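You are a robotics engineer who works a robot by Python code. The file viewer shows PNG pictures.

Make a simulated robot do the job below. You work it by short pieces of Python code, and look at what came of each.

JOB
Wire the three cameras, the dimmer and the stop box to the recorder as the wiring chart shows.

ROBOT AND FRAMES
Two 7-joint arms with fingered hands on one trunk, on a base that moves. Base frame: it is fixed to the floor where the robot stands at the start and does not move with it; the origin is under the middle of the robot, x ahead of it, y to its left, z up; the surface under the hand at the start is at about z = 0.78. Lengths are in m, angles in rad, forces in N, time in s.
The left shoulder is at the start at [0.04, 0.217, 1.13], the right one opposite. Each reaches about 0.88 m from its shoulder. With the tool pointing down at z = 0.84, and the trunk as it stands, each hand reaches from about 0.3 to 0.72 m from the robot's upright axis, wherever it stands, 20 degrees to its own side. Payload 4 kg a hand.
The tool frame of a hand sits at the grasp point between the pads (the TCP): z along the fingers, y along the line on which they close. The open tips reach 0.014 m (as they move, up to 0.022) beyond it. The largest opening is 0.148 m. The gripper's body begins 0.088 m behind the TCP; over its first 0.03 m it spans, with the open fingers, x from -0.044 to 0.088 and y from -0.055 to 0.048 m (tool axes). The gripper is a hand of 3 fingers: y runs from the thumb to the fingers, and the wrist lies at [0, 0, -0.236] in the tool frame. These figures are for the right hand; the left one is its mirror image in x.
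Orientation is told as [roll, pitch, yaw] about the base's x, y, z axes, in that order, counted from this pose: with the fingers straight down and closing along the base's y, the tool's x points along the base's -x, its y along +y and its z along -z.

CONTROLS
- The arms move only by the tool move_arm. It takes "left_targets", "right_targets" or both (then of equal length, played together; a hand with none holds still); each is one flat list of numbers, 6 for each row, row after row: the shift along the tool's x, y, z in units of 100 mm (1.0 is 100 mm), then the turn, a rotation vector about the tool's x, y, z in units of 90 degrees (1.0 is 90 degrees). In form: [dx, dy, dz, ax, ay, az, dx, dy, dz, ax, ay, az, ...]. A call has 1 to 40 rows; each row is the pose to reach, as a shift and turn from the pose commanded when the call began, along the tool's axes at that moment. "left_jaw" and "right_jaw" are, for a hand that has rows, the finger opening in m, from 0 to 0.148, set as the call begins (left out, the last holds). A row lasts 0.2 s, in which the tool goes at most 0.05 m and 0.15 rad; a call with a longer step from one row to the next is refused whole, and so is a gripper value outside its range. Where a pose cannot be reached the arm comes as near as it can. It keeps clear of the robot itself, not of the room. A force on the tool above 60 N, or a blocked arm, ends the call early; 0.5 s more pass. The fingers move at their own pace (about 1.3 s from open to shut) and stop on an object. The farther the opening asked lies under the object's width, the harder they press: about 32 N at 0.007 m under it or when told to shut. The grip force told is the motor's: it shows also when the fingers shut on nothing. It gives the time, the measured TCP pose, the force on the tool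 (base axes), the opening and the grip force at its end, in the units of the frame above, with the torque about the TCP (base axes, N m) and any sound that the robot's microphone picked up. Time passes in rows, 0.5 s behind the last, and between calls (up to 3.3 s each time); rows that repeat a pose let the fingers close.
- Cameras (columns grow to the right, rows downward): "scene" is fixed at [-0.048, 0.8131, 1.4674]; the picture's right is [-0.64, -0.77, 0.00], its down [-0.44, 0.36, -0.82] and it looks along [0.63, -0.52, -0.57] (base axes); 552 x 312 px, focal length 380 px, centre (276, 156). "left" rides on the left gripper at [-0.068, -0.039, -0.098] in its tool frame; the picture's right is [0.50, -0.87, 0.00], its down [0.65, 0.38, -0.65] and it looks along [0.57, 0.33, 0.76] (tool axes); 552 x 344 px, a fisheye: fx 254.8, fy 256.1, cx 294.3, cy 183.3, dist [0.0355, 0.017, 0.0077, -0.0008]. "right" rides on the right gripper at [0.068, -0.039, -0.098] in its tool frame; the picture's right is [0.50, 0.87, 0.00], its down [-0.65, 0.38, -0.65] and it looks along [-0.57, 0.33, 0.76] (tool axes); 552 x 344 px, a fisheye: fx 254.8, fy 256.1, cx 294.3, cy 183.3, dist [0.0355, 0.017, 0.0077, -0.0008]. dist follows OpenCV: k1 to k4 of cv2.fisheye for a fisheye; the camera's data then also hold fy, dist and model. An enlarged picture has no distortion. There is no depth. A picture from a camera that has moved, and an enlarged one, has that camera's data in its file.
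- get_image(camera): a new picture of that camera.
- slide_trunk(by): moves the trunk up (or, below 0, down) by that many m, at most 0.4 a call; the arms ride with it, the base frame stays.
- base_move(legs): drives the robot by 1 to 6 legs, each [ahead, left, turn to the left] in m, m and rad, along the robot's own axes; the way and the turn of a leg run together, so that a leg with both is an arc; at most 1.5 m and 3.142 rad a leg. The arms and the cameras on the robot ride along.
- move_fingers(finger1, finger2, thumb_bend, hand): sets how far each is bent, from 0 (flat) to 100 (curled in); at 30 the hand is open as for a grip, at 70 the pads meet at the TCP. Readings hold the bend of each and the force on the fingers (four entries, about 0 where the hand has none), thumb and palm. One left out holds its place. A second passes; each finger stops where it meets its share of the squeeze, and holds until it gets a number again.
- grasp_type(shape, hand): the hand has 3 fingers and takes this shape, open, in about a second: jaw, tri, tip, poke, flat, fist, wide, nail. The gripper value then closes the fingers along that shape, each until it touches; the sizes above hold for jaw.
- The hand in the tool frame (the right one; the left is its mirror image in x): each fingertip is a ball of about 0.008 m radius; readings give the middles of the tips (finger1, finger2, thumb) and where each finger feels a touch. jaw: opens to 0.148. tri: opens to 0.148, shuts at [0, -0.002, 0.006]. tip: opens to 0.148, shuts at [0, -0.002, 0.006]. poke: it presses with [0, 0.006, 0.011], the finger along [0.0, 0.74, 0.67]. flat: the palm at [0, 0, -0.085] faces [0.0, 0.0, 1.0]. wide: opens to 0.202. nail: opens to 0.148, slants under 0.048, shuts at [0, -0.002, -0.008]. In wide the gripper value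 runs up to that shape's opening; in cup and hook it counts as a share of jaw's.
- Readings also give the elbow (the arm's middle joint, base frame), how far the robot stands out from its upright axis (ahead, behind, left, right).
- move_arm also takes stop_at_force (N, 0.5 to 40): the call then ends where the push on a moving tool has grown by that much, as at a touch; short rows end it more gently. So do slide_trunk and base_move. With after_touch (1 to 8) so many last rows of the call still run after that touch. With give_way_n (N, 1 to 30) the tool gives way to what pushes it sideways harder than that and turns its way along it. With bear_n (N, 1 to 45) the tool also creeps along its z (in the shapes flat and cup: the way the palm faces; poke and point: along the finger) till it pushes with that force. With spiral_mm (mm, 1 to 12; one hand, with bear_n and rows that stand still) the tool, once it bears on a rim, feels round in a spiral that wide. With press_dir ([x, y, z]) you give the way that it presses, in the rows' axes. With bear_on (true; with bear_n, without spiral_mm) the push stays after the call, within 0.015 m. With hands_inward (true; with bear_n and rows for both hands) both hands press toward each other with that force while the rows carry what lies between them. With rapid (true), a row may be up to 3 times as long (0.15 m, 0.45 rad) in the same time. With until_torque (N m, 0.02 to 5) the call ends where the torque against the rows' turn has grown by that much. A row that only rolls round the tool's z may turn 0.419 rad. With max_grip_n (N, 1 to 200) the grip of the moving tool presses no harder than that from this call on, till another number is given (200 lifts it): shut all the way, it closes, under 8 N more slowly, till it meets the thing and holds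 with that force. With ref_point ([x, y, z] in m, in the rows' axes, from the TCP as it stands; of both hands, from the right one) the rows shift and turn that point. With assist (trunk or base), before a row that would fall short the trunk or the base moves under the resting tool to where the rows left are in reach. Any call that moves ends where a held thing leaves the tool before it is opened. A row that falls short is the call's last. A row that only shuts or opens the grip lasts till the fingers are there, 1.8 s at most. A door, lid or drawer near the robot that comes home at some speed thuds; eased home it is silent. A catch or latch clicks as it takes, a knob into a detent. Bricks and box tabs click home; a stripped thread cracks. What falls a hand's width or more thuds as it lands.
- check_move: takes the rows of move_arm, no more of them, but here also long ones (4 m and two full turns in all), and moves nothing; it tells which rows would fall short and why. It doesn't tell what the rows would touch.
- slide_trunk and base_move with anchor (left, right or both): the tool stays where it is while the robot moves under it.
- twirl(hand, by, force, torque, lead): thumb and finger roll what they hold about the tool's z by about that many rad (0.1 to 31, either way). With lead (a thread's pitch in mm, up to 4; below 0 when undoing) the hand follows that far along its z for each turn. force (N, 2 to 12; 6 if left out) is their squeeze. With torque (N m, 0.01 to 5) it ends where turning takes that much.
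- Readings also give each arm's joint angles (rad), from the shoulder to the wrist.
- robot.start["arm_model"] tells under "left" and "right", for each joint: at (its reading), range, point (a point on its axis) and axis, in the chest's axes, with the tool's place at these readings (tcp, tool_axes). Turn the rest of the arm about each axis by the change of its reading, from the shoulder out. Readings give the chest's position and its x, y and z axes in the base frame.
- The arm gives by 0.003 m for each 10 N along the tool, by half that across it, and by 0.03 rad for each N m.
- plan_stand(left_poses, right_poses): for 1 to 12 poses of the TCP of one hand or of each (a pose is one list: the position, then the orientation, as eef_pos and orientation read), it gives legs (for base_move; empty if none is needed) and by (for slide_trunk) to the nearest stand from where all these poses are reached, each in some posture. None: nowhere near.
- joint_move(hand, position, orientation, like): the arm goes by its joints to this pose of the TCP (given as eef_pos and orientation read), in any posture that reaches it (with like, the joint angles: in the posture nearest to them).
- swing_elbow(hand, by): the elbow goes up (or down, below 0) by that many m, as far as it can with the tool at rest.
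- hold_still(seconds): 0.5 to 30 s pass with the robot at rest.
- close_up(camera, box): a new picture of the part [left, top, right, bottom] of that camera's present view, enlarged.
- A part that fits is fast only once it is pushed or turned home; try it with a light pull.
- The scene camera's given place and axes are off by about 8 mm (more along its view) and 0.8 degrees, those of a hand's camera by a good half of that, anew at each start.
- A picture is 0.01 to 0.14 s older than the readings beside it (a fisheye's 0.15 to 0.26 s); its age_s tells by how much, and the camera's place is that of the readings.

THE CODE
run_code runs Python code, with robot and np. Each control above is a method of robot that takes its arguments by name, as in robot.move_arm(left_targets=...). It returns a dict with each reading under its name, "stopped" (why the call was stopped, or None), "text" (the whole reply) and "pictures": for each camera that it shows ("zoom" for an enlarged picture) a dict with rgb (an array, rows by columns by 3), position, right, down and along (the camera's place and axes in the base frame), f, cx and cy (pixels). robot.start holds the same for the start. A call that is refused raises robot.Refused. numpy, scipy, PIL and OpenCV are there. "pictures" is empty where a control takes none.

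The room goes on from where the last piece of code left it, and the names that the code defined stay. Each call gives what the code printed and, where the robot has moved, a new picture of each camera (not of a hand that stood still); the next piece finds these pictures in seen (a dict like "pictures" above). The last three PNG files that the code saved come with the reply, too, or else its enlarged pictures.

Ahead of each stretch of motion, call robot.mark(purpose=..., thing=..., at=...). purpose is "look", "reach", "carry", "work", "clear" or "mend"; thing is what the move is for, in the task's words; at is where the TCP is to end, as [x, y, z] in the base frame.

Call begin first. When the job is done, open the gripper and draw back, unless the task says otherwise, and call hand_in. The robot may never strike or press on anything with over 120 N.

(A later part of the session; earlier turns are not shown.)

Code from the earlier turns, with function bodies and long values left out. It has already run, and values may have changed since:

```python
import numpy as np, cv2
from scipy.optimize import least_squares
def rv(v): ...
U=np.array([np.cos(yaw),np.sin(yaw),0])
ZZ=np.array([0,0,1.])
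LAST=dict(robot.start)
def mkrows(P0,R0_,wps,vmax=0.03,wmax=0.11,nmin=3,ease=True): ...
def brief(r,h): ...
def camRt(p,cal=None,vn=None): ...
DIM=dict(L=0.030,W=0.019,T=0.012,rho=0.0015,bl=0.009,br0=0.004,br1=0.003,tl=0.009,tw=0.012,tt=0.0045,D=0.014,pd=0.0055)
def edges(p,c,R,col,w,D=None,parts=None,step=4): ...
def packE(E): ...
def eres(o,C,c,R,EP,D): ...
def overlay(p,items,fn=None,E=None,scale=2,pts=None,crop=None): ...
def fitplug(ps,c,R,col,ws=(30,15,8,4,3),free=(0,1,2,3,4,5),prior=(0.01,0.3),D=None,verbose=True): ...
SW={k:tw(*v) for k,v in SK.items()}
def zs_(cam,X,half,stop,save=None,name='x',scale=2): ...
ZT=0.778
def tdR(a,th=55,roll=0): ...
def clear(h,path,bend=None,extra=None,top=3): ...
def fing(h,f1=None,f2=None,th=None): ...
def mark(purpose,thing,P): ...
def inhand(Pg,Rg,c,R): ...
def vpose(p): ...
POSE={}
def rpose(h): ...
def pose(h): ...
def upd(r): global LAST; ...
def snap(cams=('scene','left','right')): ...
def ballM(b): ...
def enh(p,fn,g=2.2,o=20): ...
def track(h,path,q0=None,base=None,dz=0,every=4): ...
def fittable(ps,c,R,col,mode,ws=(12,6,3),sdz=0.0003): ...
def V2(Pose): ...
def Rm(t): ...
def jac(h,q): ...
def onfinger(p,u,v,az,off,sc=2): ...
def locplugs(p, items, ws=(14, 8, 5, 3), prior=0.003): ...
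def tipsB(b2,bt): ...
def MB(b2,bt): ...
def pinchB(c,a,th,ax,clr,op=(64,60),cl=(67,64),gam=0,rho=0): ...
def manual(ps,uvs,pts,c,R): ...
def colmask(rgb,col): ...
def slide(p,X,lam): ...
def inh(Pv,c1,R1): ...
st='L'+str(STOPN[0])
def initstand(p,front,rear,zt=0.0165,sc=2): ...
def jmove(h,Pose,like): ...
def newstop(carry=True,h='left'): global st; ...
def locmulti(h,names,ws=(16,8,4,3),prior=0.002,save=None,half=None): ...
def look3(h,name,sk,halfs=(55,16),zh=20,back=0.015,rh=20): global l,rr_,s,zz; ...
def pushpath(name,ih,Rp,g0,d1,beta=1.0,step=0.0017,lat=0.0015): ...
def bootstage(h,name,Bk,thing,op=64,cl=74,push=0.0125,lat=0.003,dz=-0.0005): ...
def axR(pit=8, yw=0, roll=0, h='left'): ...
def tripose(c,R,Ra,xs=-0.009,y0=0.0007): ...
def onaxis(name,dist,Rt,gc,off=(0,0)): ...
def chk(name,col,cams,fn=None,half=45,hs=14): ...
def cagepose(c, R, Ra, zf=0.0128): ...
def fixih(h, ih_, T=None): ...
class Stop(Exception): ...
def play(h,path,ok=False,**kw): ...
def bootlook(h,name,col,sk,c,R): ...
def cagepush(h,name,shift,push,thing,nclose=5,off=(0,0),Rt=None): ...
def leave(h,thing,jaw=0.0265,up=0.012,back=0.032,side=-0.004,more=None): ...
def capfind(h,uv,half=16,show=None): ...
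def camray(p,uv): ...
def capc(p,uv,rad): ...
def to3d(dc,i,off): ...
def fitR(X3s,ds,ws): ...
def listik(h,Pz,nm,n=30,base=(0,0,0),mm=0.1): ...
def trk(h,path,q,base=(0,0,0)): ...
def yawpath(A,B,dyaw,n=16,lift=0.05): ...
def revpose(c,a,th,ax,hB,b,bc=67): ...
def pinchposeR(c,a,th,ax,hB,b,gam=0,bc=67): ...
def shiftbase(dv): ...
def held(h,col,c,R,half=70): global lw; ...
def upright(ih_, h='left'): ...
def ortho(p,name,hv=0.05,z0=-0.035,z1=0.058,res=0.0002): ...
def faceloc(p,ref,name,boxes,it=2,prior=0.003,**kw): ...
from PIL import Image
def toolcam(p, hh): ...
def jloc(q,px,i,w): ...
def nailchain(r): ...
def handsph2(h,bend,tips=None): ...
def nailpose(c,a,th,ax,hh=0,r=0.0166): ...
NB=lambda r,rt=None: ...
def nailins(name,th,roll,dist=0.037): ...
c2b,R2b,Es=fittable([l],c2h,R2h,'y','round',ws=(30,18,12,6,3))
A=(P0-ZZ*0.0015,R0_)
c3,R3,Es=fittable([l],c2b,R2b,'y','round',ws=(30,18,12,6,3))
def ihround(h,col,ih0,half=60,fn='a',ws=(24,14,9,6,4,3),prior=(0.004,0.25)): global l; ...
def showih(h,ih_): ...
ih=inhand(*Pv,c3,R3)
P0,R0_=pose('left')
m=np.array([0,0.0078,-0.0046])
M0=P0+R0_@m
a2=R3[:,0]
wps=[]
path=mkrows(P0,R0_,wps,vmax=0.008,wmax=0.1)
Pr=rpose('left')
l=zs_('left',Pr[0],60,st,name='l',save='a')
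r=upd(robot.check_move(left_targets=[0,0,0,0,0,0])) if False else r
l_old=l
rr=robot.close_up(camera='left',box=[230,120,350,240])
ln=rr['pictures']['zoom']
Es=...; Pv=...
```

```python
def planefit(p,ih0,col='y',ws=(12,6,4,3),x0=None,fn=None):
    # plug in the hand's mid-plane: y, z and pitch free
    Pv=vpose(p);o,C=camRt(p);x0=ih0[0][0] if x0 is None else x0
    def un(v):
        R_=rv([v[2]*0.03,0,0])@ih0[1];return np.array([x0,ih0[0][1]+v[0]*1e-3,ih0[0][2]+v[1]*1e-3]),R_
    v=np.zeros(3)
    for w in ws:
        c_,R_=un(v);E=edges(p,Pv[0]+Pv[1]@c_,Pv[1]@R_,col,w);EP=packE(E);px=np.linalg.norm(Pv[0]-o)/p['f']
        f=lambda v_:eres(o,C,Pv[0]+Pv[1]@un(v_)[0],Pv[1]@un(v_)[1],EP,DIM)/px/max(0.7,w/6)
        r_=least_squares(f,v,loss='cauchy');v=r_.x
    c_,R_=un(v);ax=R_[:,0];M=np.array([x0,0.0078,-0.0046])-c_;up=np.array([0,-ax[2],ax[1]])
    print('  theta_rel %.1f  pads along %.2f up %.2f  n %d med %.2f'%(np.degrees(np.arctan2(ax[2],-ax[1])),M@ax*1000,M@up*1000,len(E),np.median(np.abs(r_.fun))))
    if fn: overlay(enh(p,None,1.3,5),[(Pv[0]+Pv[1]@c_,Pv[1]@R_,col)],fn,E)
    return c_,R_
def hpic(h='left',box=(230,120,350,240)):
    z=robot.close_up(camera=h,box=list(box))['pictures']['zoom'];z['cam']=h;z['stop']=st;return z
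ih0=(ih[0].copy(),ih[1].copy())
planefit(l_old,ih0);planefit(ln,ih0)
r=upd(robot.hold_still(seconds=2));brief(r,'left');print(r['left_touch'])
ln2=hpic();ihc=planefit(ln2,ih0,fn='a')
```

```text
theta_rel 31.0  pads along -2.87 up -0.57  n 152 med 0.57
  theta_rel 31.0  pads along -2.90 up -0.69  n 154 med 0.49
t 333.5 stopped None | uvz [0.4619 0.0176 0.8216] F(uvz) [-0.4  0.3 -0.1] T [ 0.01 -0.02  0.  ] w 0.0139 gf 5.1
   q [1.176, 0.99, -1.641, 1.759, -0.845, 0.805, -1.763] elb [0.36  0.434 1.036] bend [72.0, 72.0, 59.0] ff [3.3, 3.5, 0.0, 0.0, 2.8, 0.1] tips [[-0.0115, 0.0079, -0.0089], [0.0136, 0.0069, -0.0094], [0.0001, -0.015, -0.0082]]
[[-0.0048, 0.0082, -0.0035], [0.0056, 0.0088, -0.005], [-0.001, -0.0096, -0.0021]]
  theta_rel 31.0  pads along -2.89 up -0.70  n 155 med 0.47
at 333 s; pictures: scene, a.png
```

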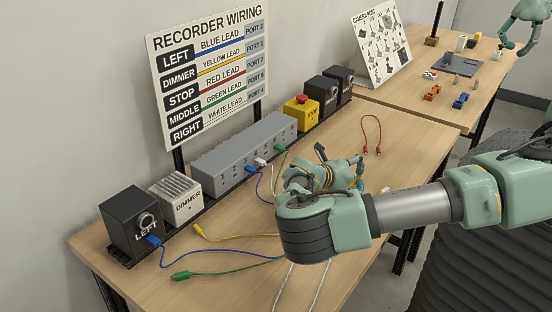

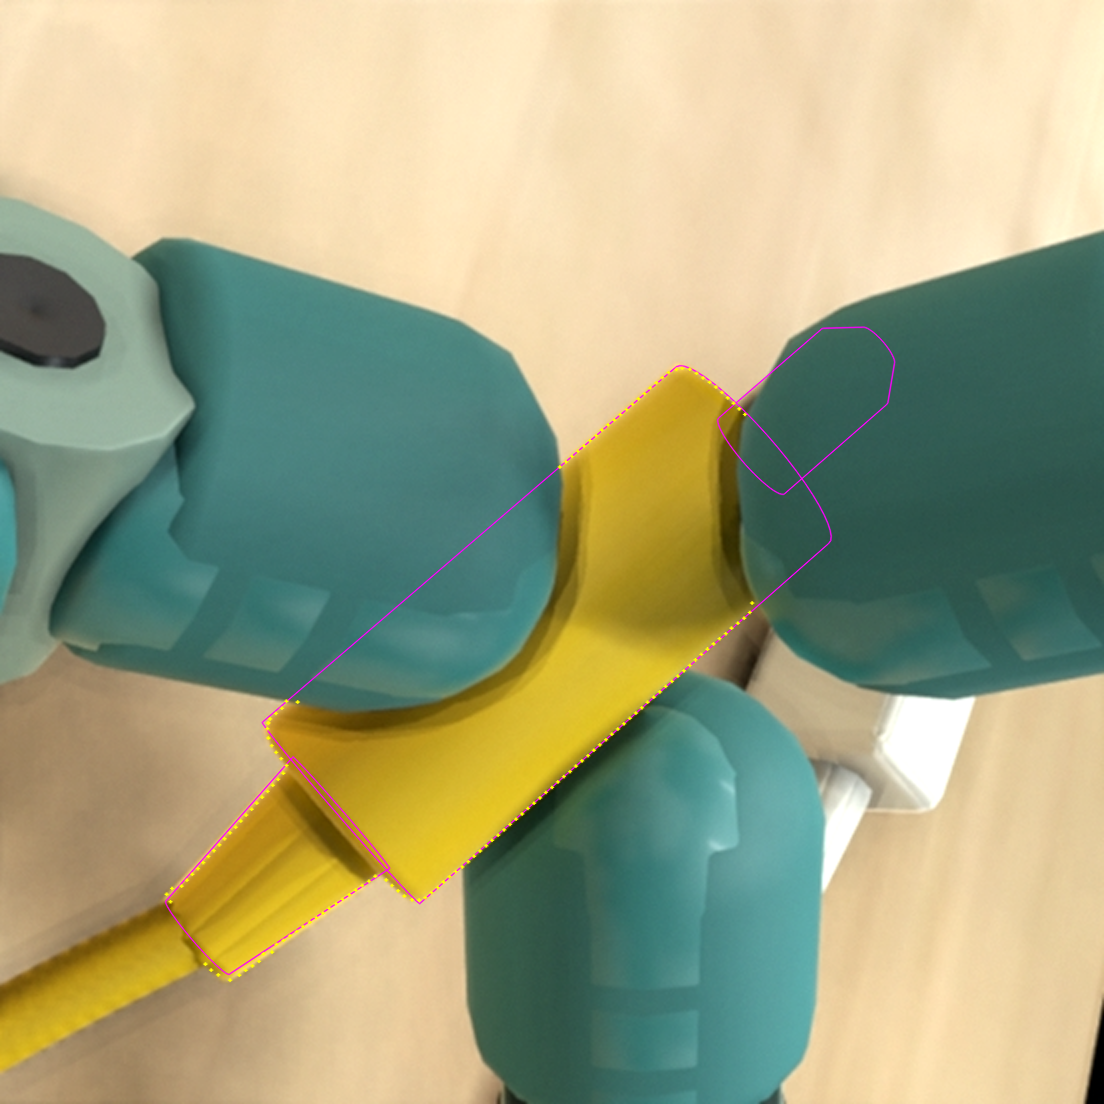

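```python
POSE.pop('left',None);A=rpose('left')
r=play('left',[A]*3,ok=True,left_jaw=0.0,max_grip_n=13);print(r.get('left_touch'))
ln3=hpic();ihc=planefit(ln3,ihc,fn='a',ws=(24,12,6,4,3))
ln4=hpic();ihc=planefit(ln4,ihc)
```

```text
t 334.2 stopped None | uvz [0.4619 0.0176 0.8216] F(uvz) [-0.5 -0.6  0. ] T [ 0.01 -0.03  0.01] w 0.0131 gf 13.3
   q [1.176, 0.99, -1.639, 1.759, -0.845, 0.805, -1.763] elb [0.36  0.434 1.036] bend [73.0, 72.0, 60.0] ff [9.8, 10.6, 0.1, 0.1, 9.4, 0.0] tips [[-0.0115, 0.0058, -0.0092], [0.0124, 0.0056, -0.0087], [0.0005, -0.0147, -0.0088]]
   > left joints allow a turn about the tool's z of: [1.396, -5.585]
   err mm(uvz) [0. 0. 0.] deg [-0.  0.  0.] rows 3
[[-0.0052, 0.0064, -0.0036], [0.0059, 0.0075, -0.0037], [-0.0011, -0.0091, -0.0016]]
  theta_rel 36.2  pads along -1.07 up -2.08  n 156 med 0.75
  theta_rel 36.4  pads along -1.31 up -2.10  n 155 med 0.54
at 334 s; pictures: scene, a.png
```

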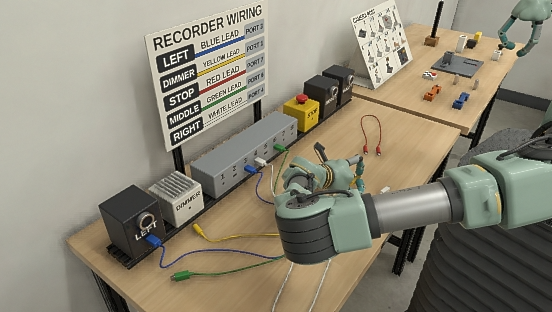

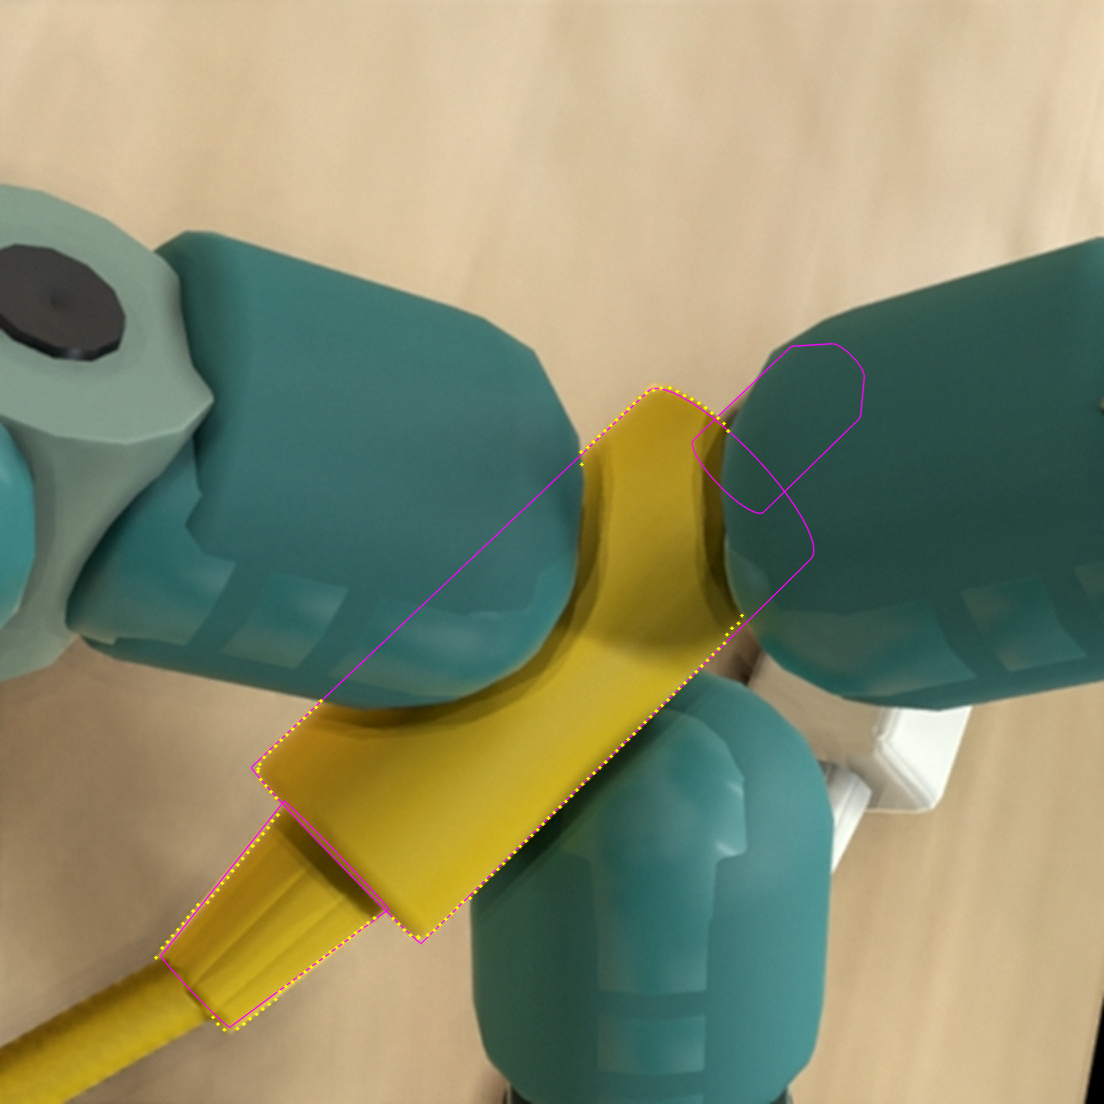

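```python
ln5=hpic();ihc=planefit(ln5,ihc,ws=(24,12,6,4,3))
r=upd(robot.hold_still(seconds=0.5));brief(r,'left');print(r['left_touch'])
ln6=hpic();ihc=planefit(ln6,ihc,fn='a');showih('left',ihc)
Pr=rpose('left');X=Pr[0]+Pr[1]@ihc[0]
s=zs_('scene',X,20,'S',name='s',save='b');rr_=zs_('right',X,14,None,name='rr',save='c')
```

```text
theta_rel 36.5  pads along -1.31 up -2.10  n 155 med 0.45
t 334.7 stopped None | uvz [0.4619 0.0176 0.8216] F(uvz) [0.9 0.5 0.4] T [0. 0. 0.] w 0.013 gf 13.0
   q [1.176, 0.99, -1.639, 1.759, -0.845, 0.805, -1.763] elb [0.36  0.434 1.036] bend [73.0, 72.0, 60.0] ff [10.1, 10.6, 0.0, 0.0, 9.4, 0.0] tips [[-0.0115, 0.0058, -0.0092], [0.0129, 0.0064, -0.0084], [0.0005, -0.0147, -0.0088]]
[[-0.005, 0.0066, -0.0037], [0.0057, 0.0066, -0.0041], [-0.0005, -0.0095, -0.0024]]
  theta_rel 36.8  pads along -1.07 up -2.22  n 155 med 0.79
  centre [-0.5  5.6 -5.7] axis [ 0.019 -0.801  0.598] theta_rel 36.8
   touch [[0.3, 4.5, -2.2], [0.3, -6.2, -1.9], [14.1, 0.3, 6.4]]
   tips  [[-2.4, 11.0, 2.7], [-2.0, -13.4, 1.7], [14.5, -0.7, 14.6]]
at 335 s; pictures: scene, a.png, b.png, c.png
```

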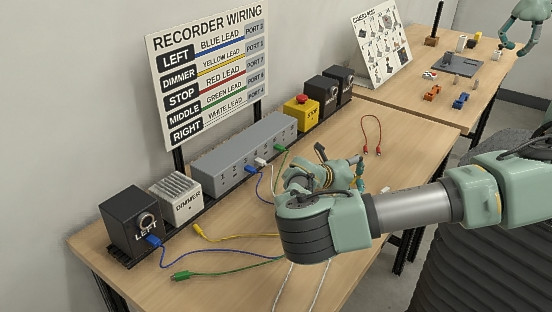

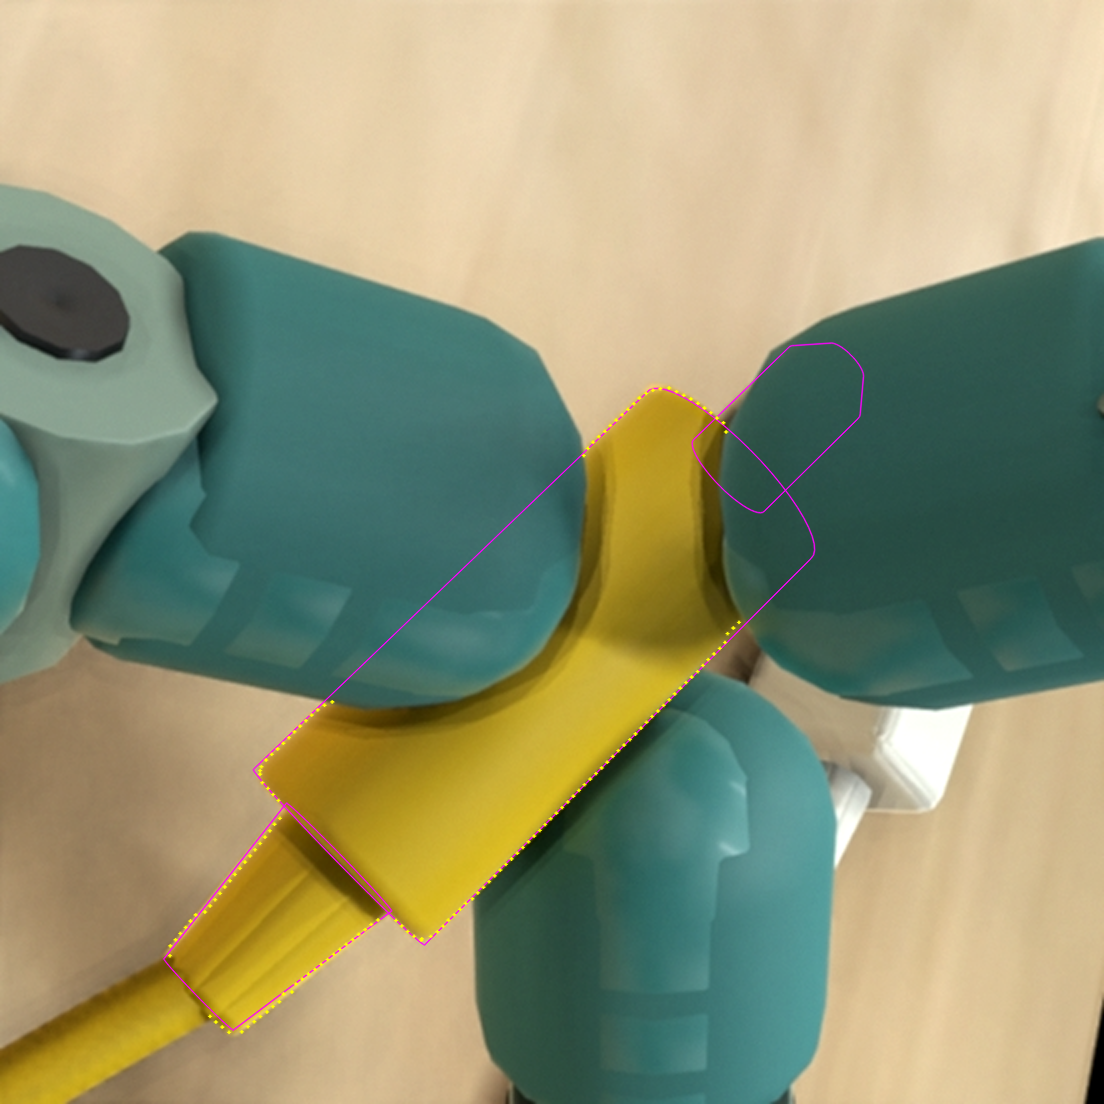

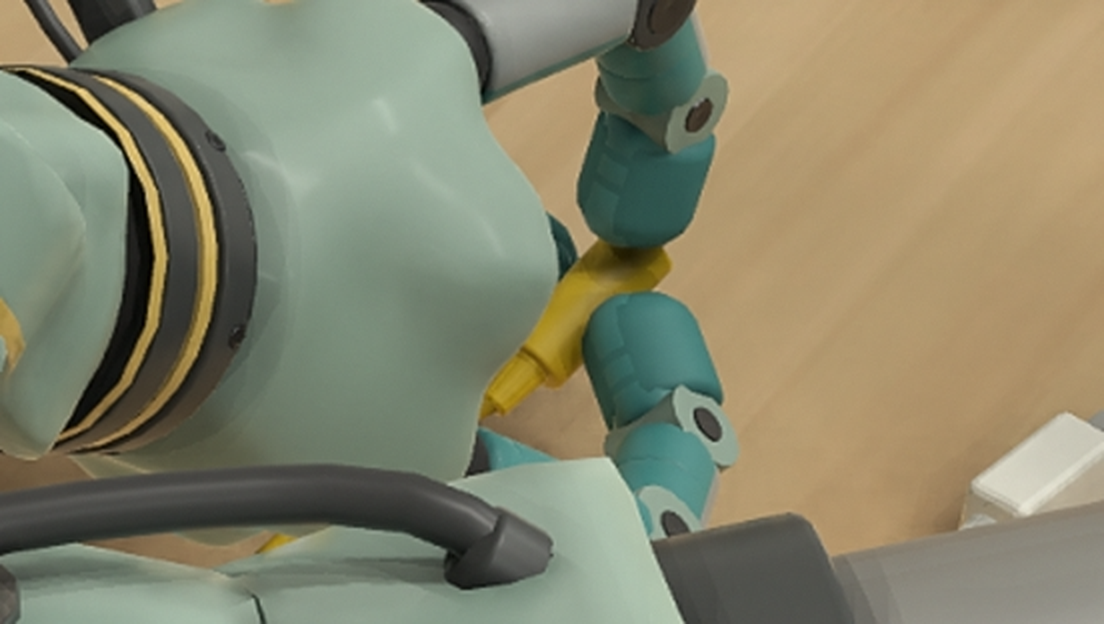

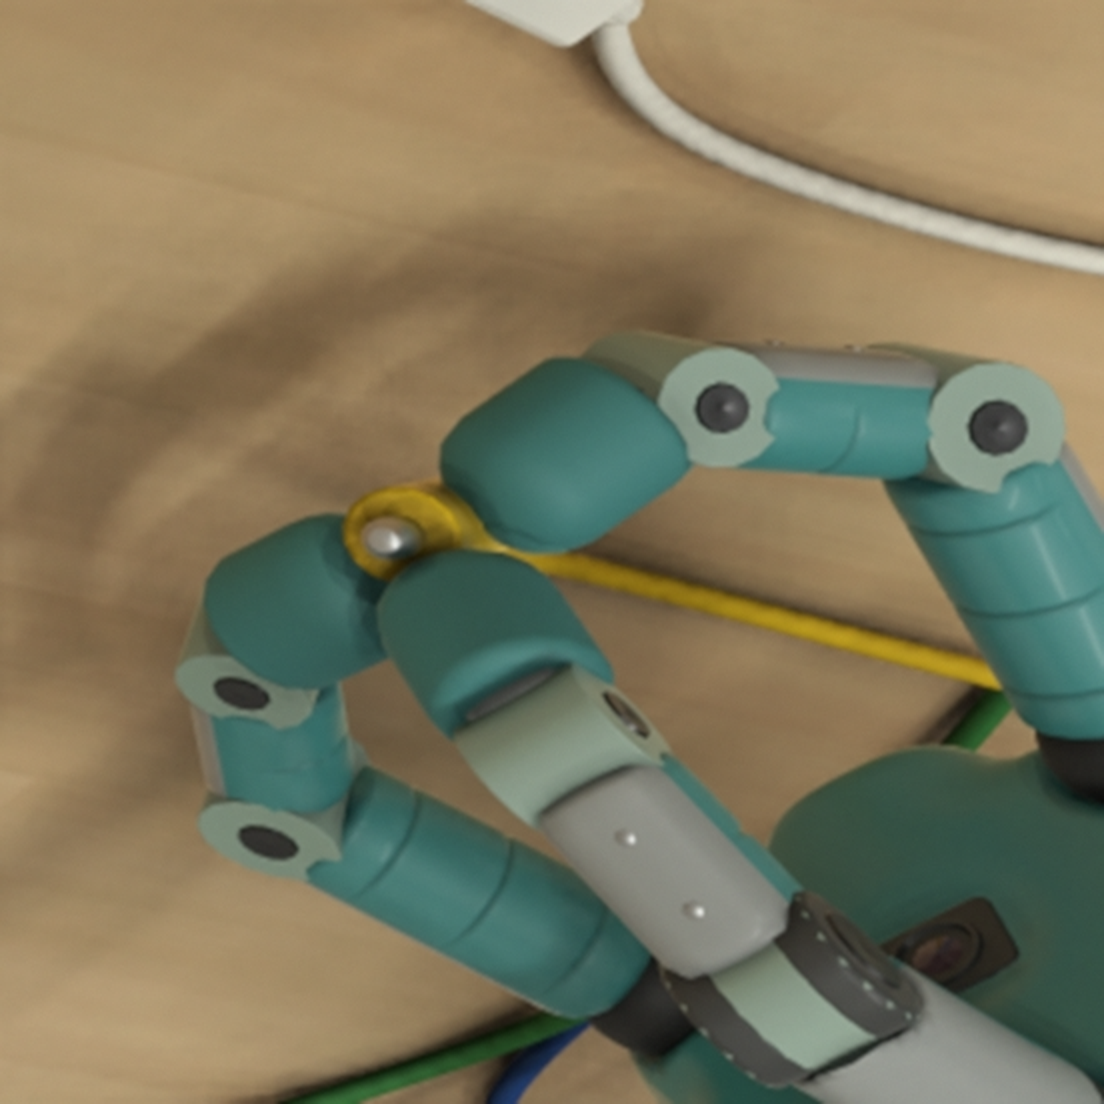

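```python
mark('carry',"yellow lead's plug to port 1",SW[1]-U*0.03)
r=fing('left',th=69);print(r.get('left_touch'))
ln7=hpic();Image.fromarray(ln7['rgb']).resize((1000,1000),Image.LANCZOS).save('a.png')
s=zs_('scene',X,20,'S',name='s',save='b');rr_=zs_('right',X,14,None,name='rr',save='c')
```

```text
t 335.6 stopped None | uvz [0.4619 0.0176 0.8216] F(uvz) [-0.8  0.1 -0.5] T [ 0.02  0.01 -0.01] w 0.0057 gf 8.6
   q [1.176, 0.99, -1.639, 1.759, -0.845, 0.805, -1.763] elb [0.36  0.434 1.036] bend [72.0, 72.0, 64.0] ff [6.5, 7.8, 0.1, 0.0, 3.1, 0.0] tips [[-0.0114, 0.0051, -0.0092], [0.0129, 0.0064, -0.0084], [0.0008, -0.0114, -0.0029]]
[[-0.0072, 0.0072, -0.0052], [0.0059, 0.0072, -0.0033], [0.0002, -0.006, -0.0007]]
at 336 s; pictures: scene, left, a.png, b.png, c.png
```

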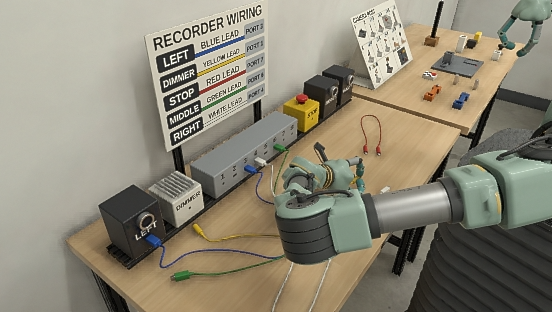

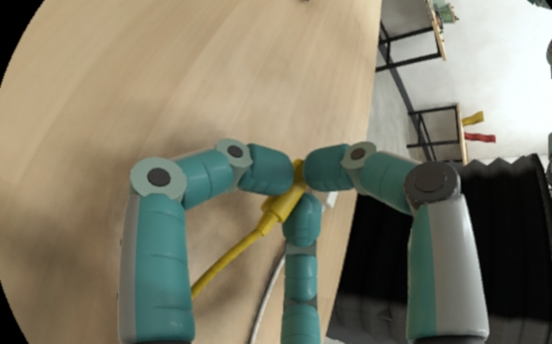

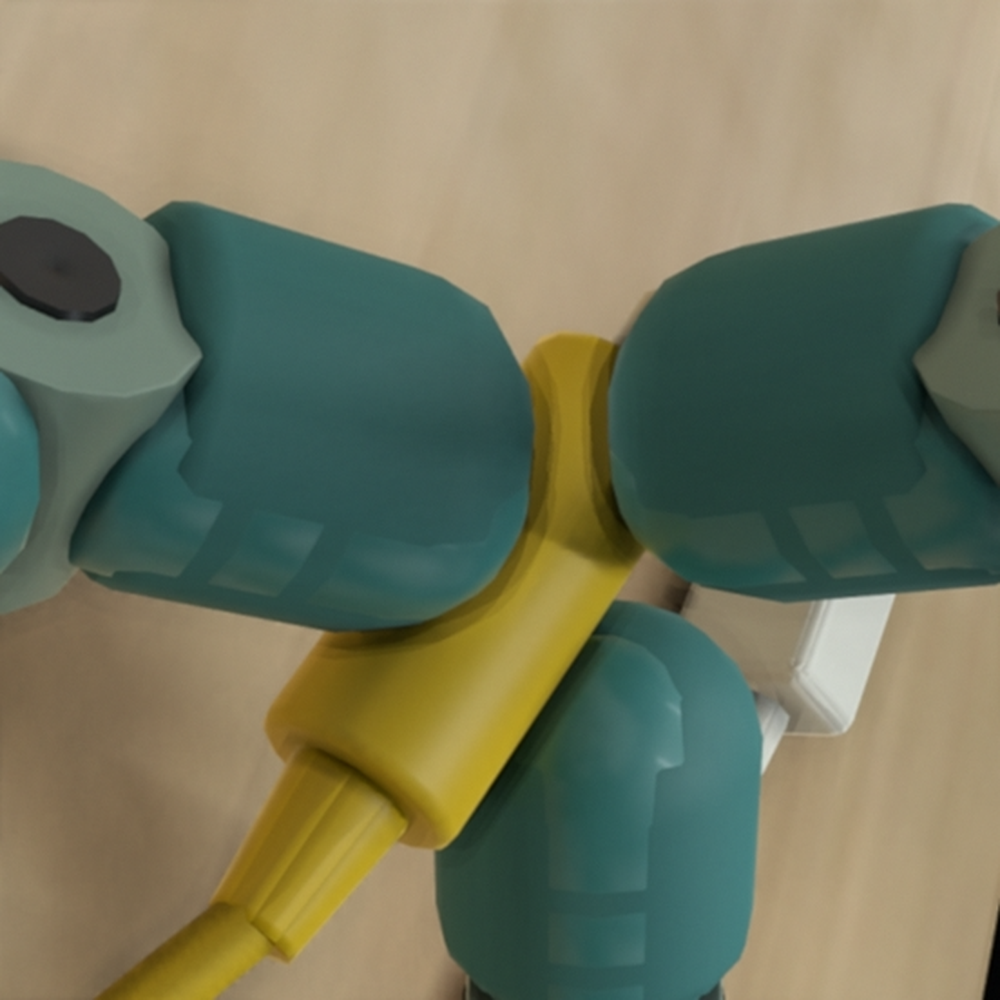

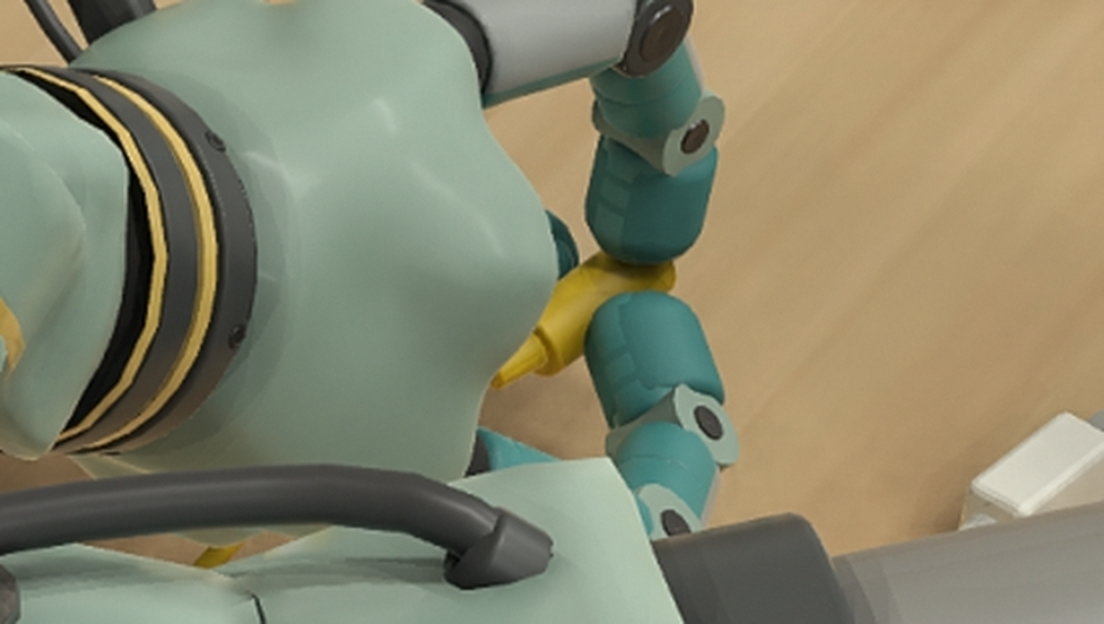

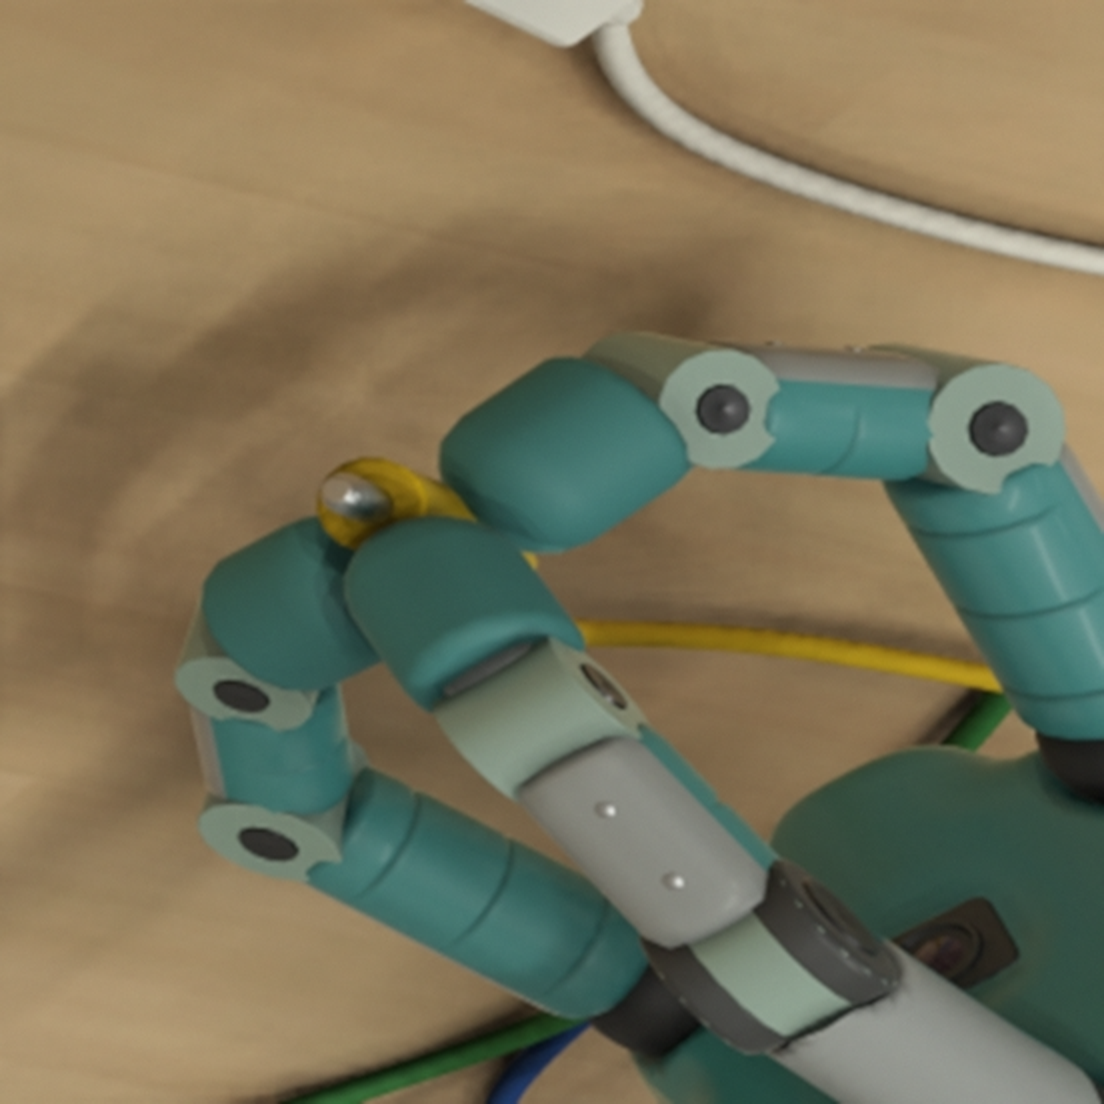

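```python
ihg=(np.array([-0.0005,0.005,-0.0062]),rv([np.radians(-19),0,0])@ihc[1])
print(ihg[1][:,0])
ih7=planefit(ln7,ihg,ws=(40,24,12,6,4,3),fn='b')
r=upd(robot.hold_still(seconds=0.5));brief(r,'left');print(r['left_touch'])
ln8=hpic();ihc=planefit(ln8,ih7,fn='a',ws=(24,12,6,4,3));showih('left',ihc)
```

```text
[ 0.0193 -0.5627  0.8265]
  theta_rel 54.3  pads along -1.34 up -2.18  n 141 med 0.34
t 336.2 stopped None | uvz [0.4619 0.0176 0.8216] F(uvz) [ 0.4  0.7 -0.9] T [ 0.01 -0.    0.01] w 0.0057 gf 9.3
   q [1.176, 0.99, -1.639, 1.759, -0.845, 0.805, -1.763] elb [0.36  0.434 1.036] bend [72.0, 72.0, 64.0] ff [6.5, 7.9, 0.0, 0.1, 3.1, 0.1] tips [[-0.0114, 0.0051, -0.0092], [0.0129, 0.0064, -0.0084], [0.0008, -0.0114, -0.0029]]
[[-0.0069, 0.0065, -0.0057], [0.0062, 0.0074, -0.0044], [0.0003, -0.0062, 0.0]]
  theta_rel 54.9  pads along -1.29 up -2.08  n 141 med 0.65
  centre [-0.5  5.4 -4.7] axis [ 0.019 -0.574  0.818] theta_rel 54.9
   touch [[-1.6, 6.4, -0.4], [-0.8, -6.7, -1.9], [10.5, -0.6, 6.7]]
   tips  [[-3.7, 10.8, 2.8], [-3.3, -13.5, 1.3], [11.1, -1.1, 12.7]]
at 336 s; pictures: scene, b.png, a.png
```

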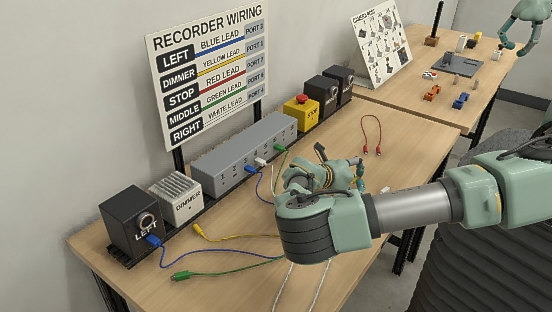

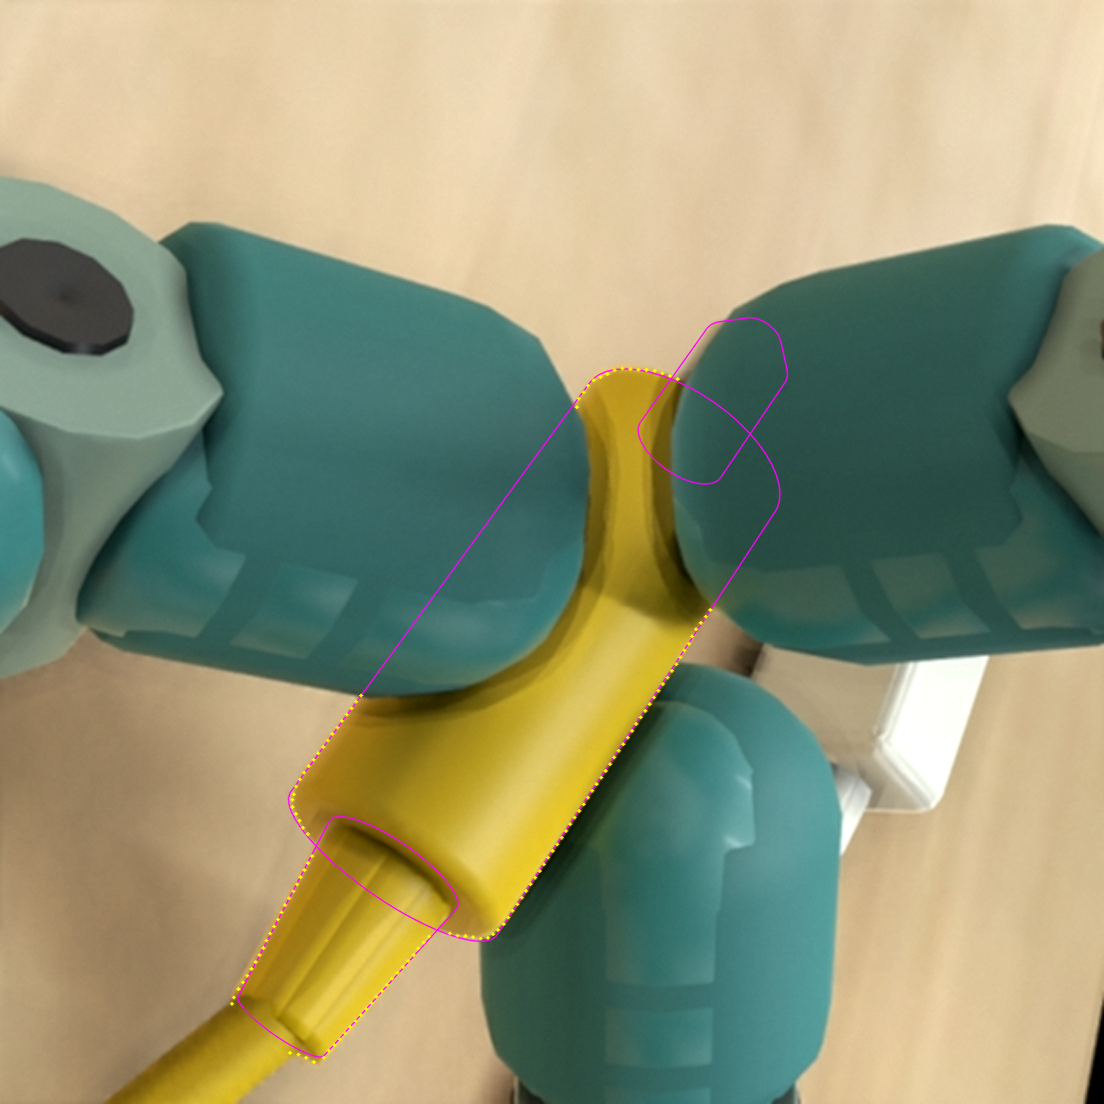

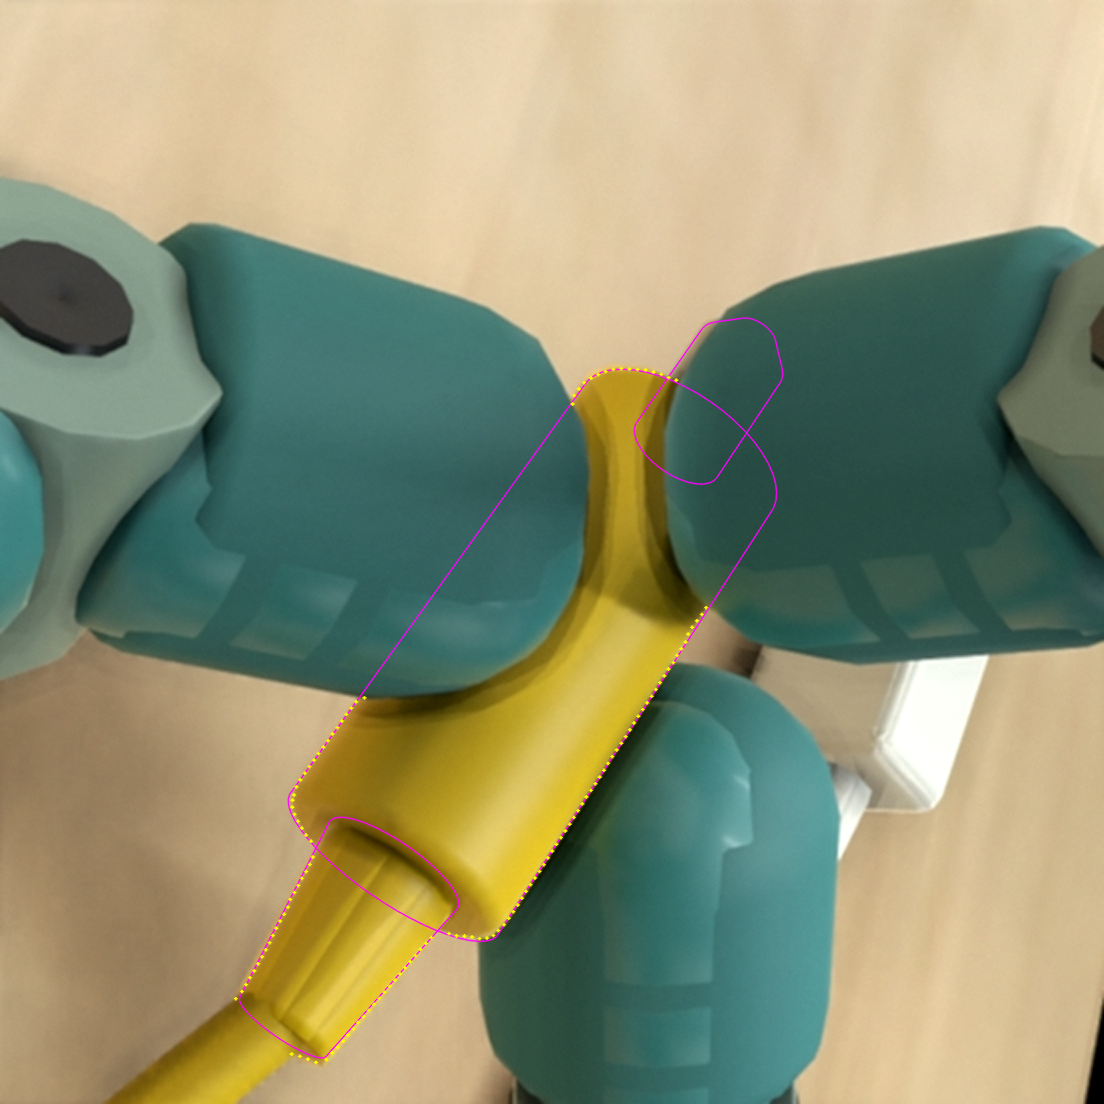

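```python
r=fing('left',th=69);print(r.get('left_touch'))
ln9=hpic()
ihg=(ihc[0],rv([np.radians(-10),0,0])@ihc[1])
ih9=planefit(ln9,ihg,ws=(40,24,12,6,4,3),fn='a');showih('left',ih9)
```

```text
t 337.0 stopped None | uvz [0.4619 0.0176 0.8216] F(uvz) [1.2 1.1 0.4] T [ 0.   -0.03 -0.02] w 0.0054 gf 7.4
   q [1.176, 0.99, -1.639, 1.759, -0.845, 0.805, -1.763] elb [0.36  0.434 1.036] bend [72.0, 72.0, 68.0] ff [5.7, 6.1, 0.1, 0.0, 2.4, 0.0] tips [[-0.0116, 0.0051, -0.0077], [0.0127, 0.006, -0.0081], [-0.0007, -0.0079, 0.0005]]
[[-0.006, 0.0069, -0.0044], [0.0063, 0.0074, -0.0014], [-0.0002, -0.0016, 0.0019]]
  theta_rel 72.6  pads along -1.04 up -2.52  n 123 med 1.04
  centre [-0.5  5.1 -4.4] axis [ 0.019 -0.299  0.954] theta_rel 72.6
   touch [[-0.7, 5.5, -1.7], [2.3, -6.8, -3.1], [8.0, -0.1, 4.5]]
   tips  [[-3.4, 11.0, 1.0], [-3.6, -13.3, 0.2], [8.5, 0.4, 10.9]]
at 337 s; pictures: scene, a.png
```

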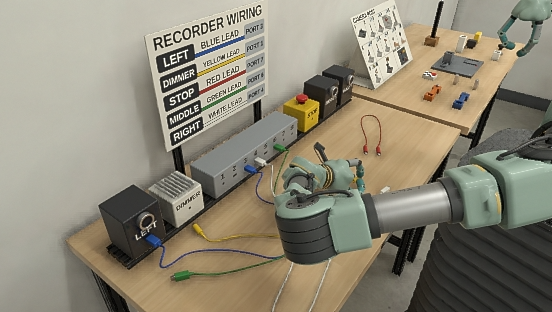

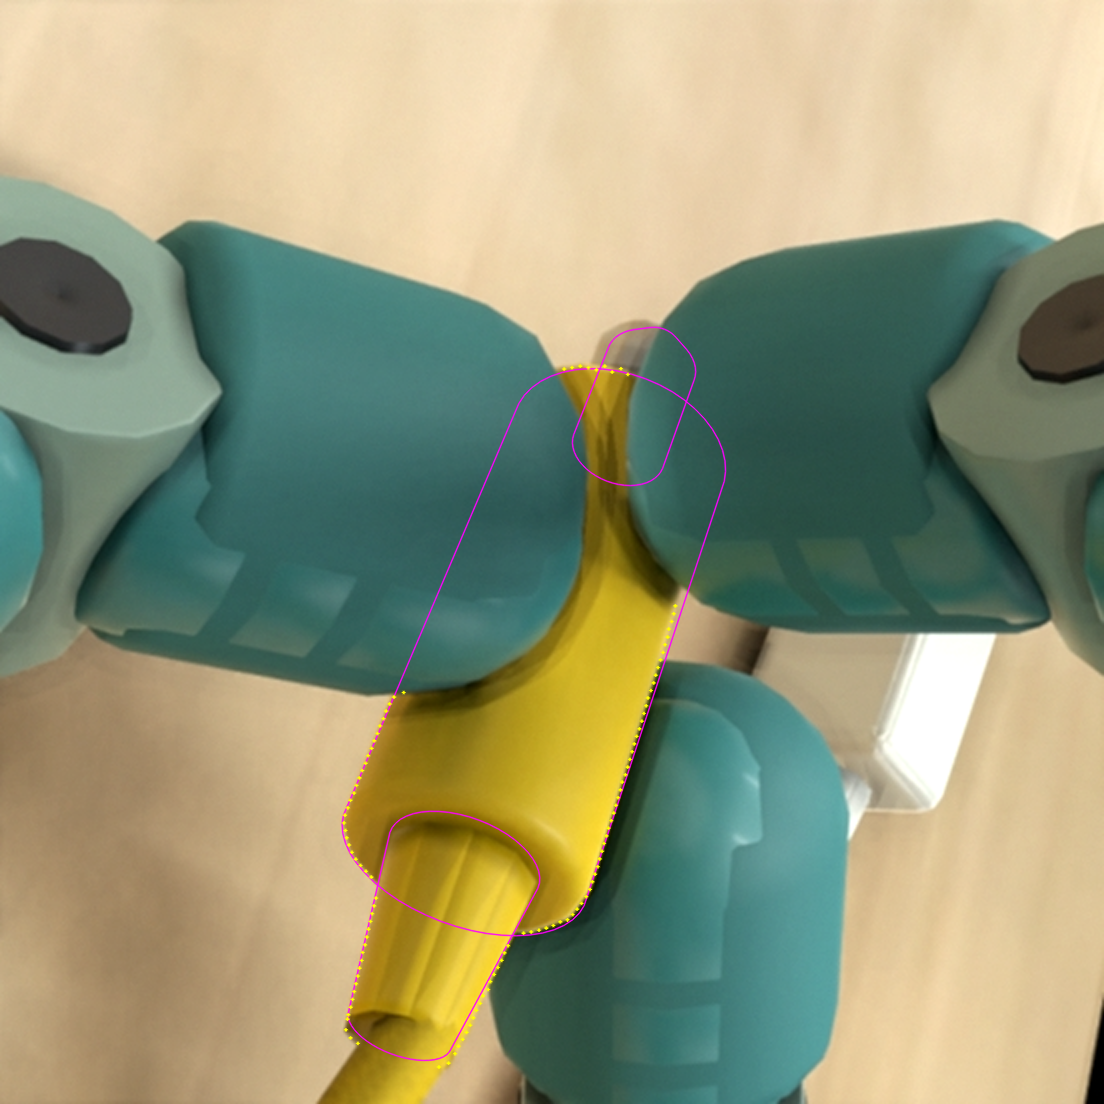

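```python
r=fing('left',th=69);print(r.get('left_touch'))
ln10=hpic()
ihg=(ih9[0],rv([np.radians(-8),0,0])@ih9[1])
ih10=planefit(ln10,ihg,ws=(40,24,12,6,4,3),fn='a');showih('left',ih10)
rr_=zs_('right',X,14,None,name='rr',save='c')
```

```text
t 339.7 stopped None | uvz [0.4619 0.0176 0.8216] F(uvz) [ 0.2 -0.1  0.6] T [-0.01  0.01  0.04] w 0.0004 gf 0.0
   q [1.176, 0.99, -1.639, 1.759, -0.845, 0.805, -1.763] elb [0.36  0.434 1.036] bend [74.0, 74.0, 70.0] ff [0.1, 0.1, 0.0, 0.1, 0.0, 0.0] tips [[-0.0073, 0.0058, -0.0099], [0.0082, 0.0053, -0.0099], [-0.0005, -0.0037, -0.001]]
None
numpy/_core/fromnumeric.py:3860: RuntimeWarning: Mean of empty slice.
  return _methods._mean(a, axis=axis, dtype=dtype,
numpy/_core/_methods.py:144: RuntimeWarning: invalid value encountered in scalar divide
  ret = ret.dtype.type(ret / rcount)
  theta_rel 80.6  pads along -0.68 up -2.64  n 0 med nan
  centre [-0.5  5.1 -4.4] axis [ 0.019 -0.163  0.986] theta_rel 80.6
   touch [[-0.4, 5.5, -1.8], [2.7, -6.7, -2.8], [7.3, -0.2, 5.6]]
   tips  [[-5.7, 6.7, 0.2], [-5.3, -8.8, 0.7], [4.7, 0.1, 8.1]]
at 340 s; pictures: scene, left, a.png, c.png
```

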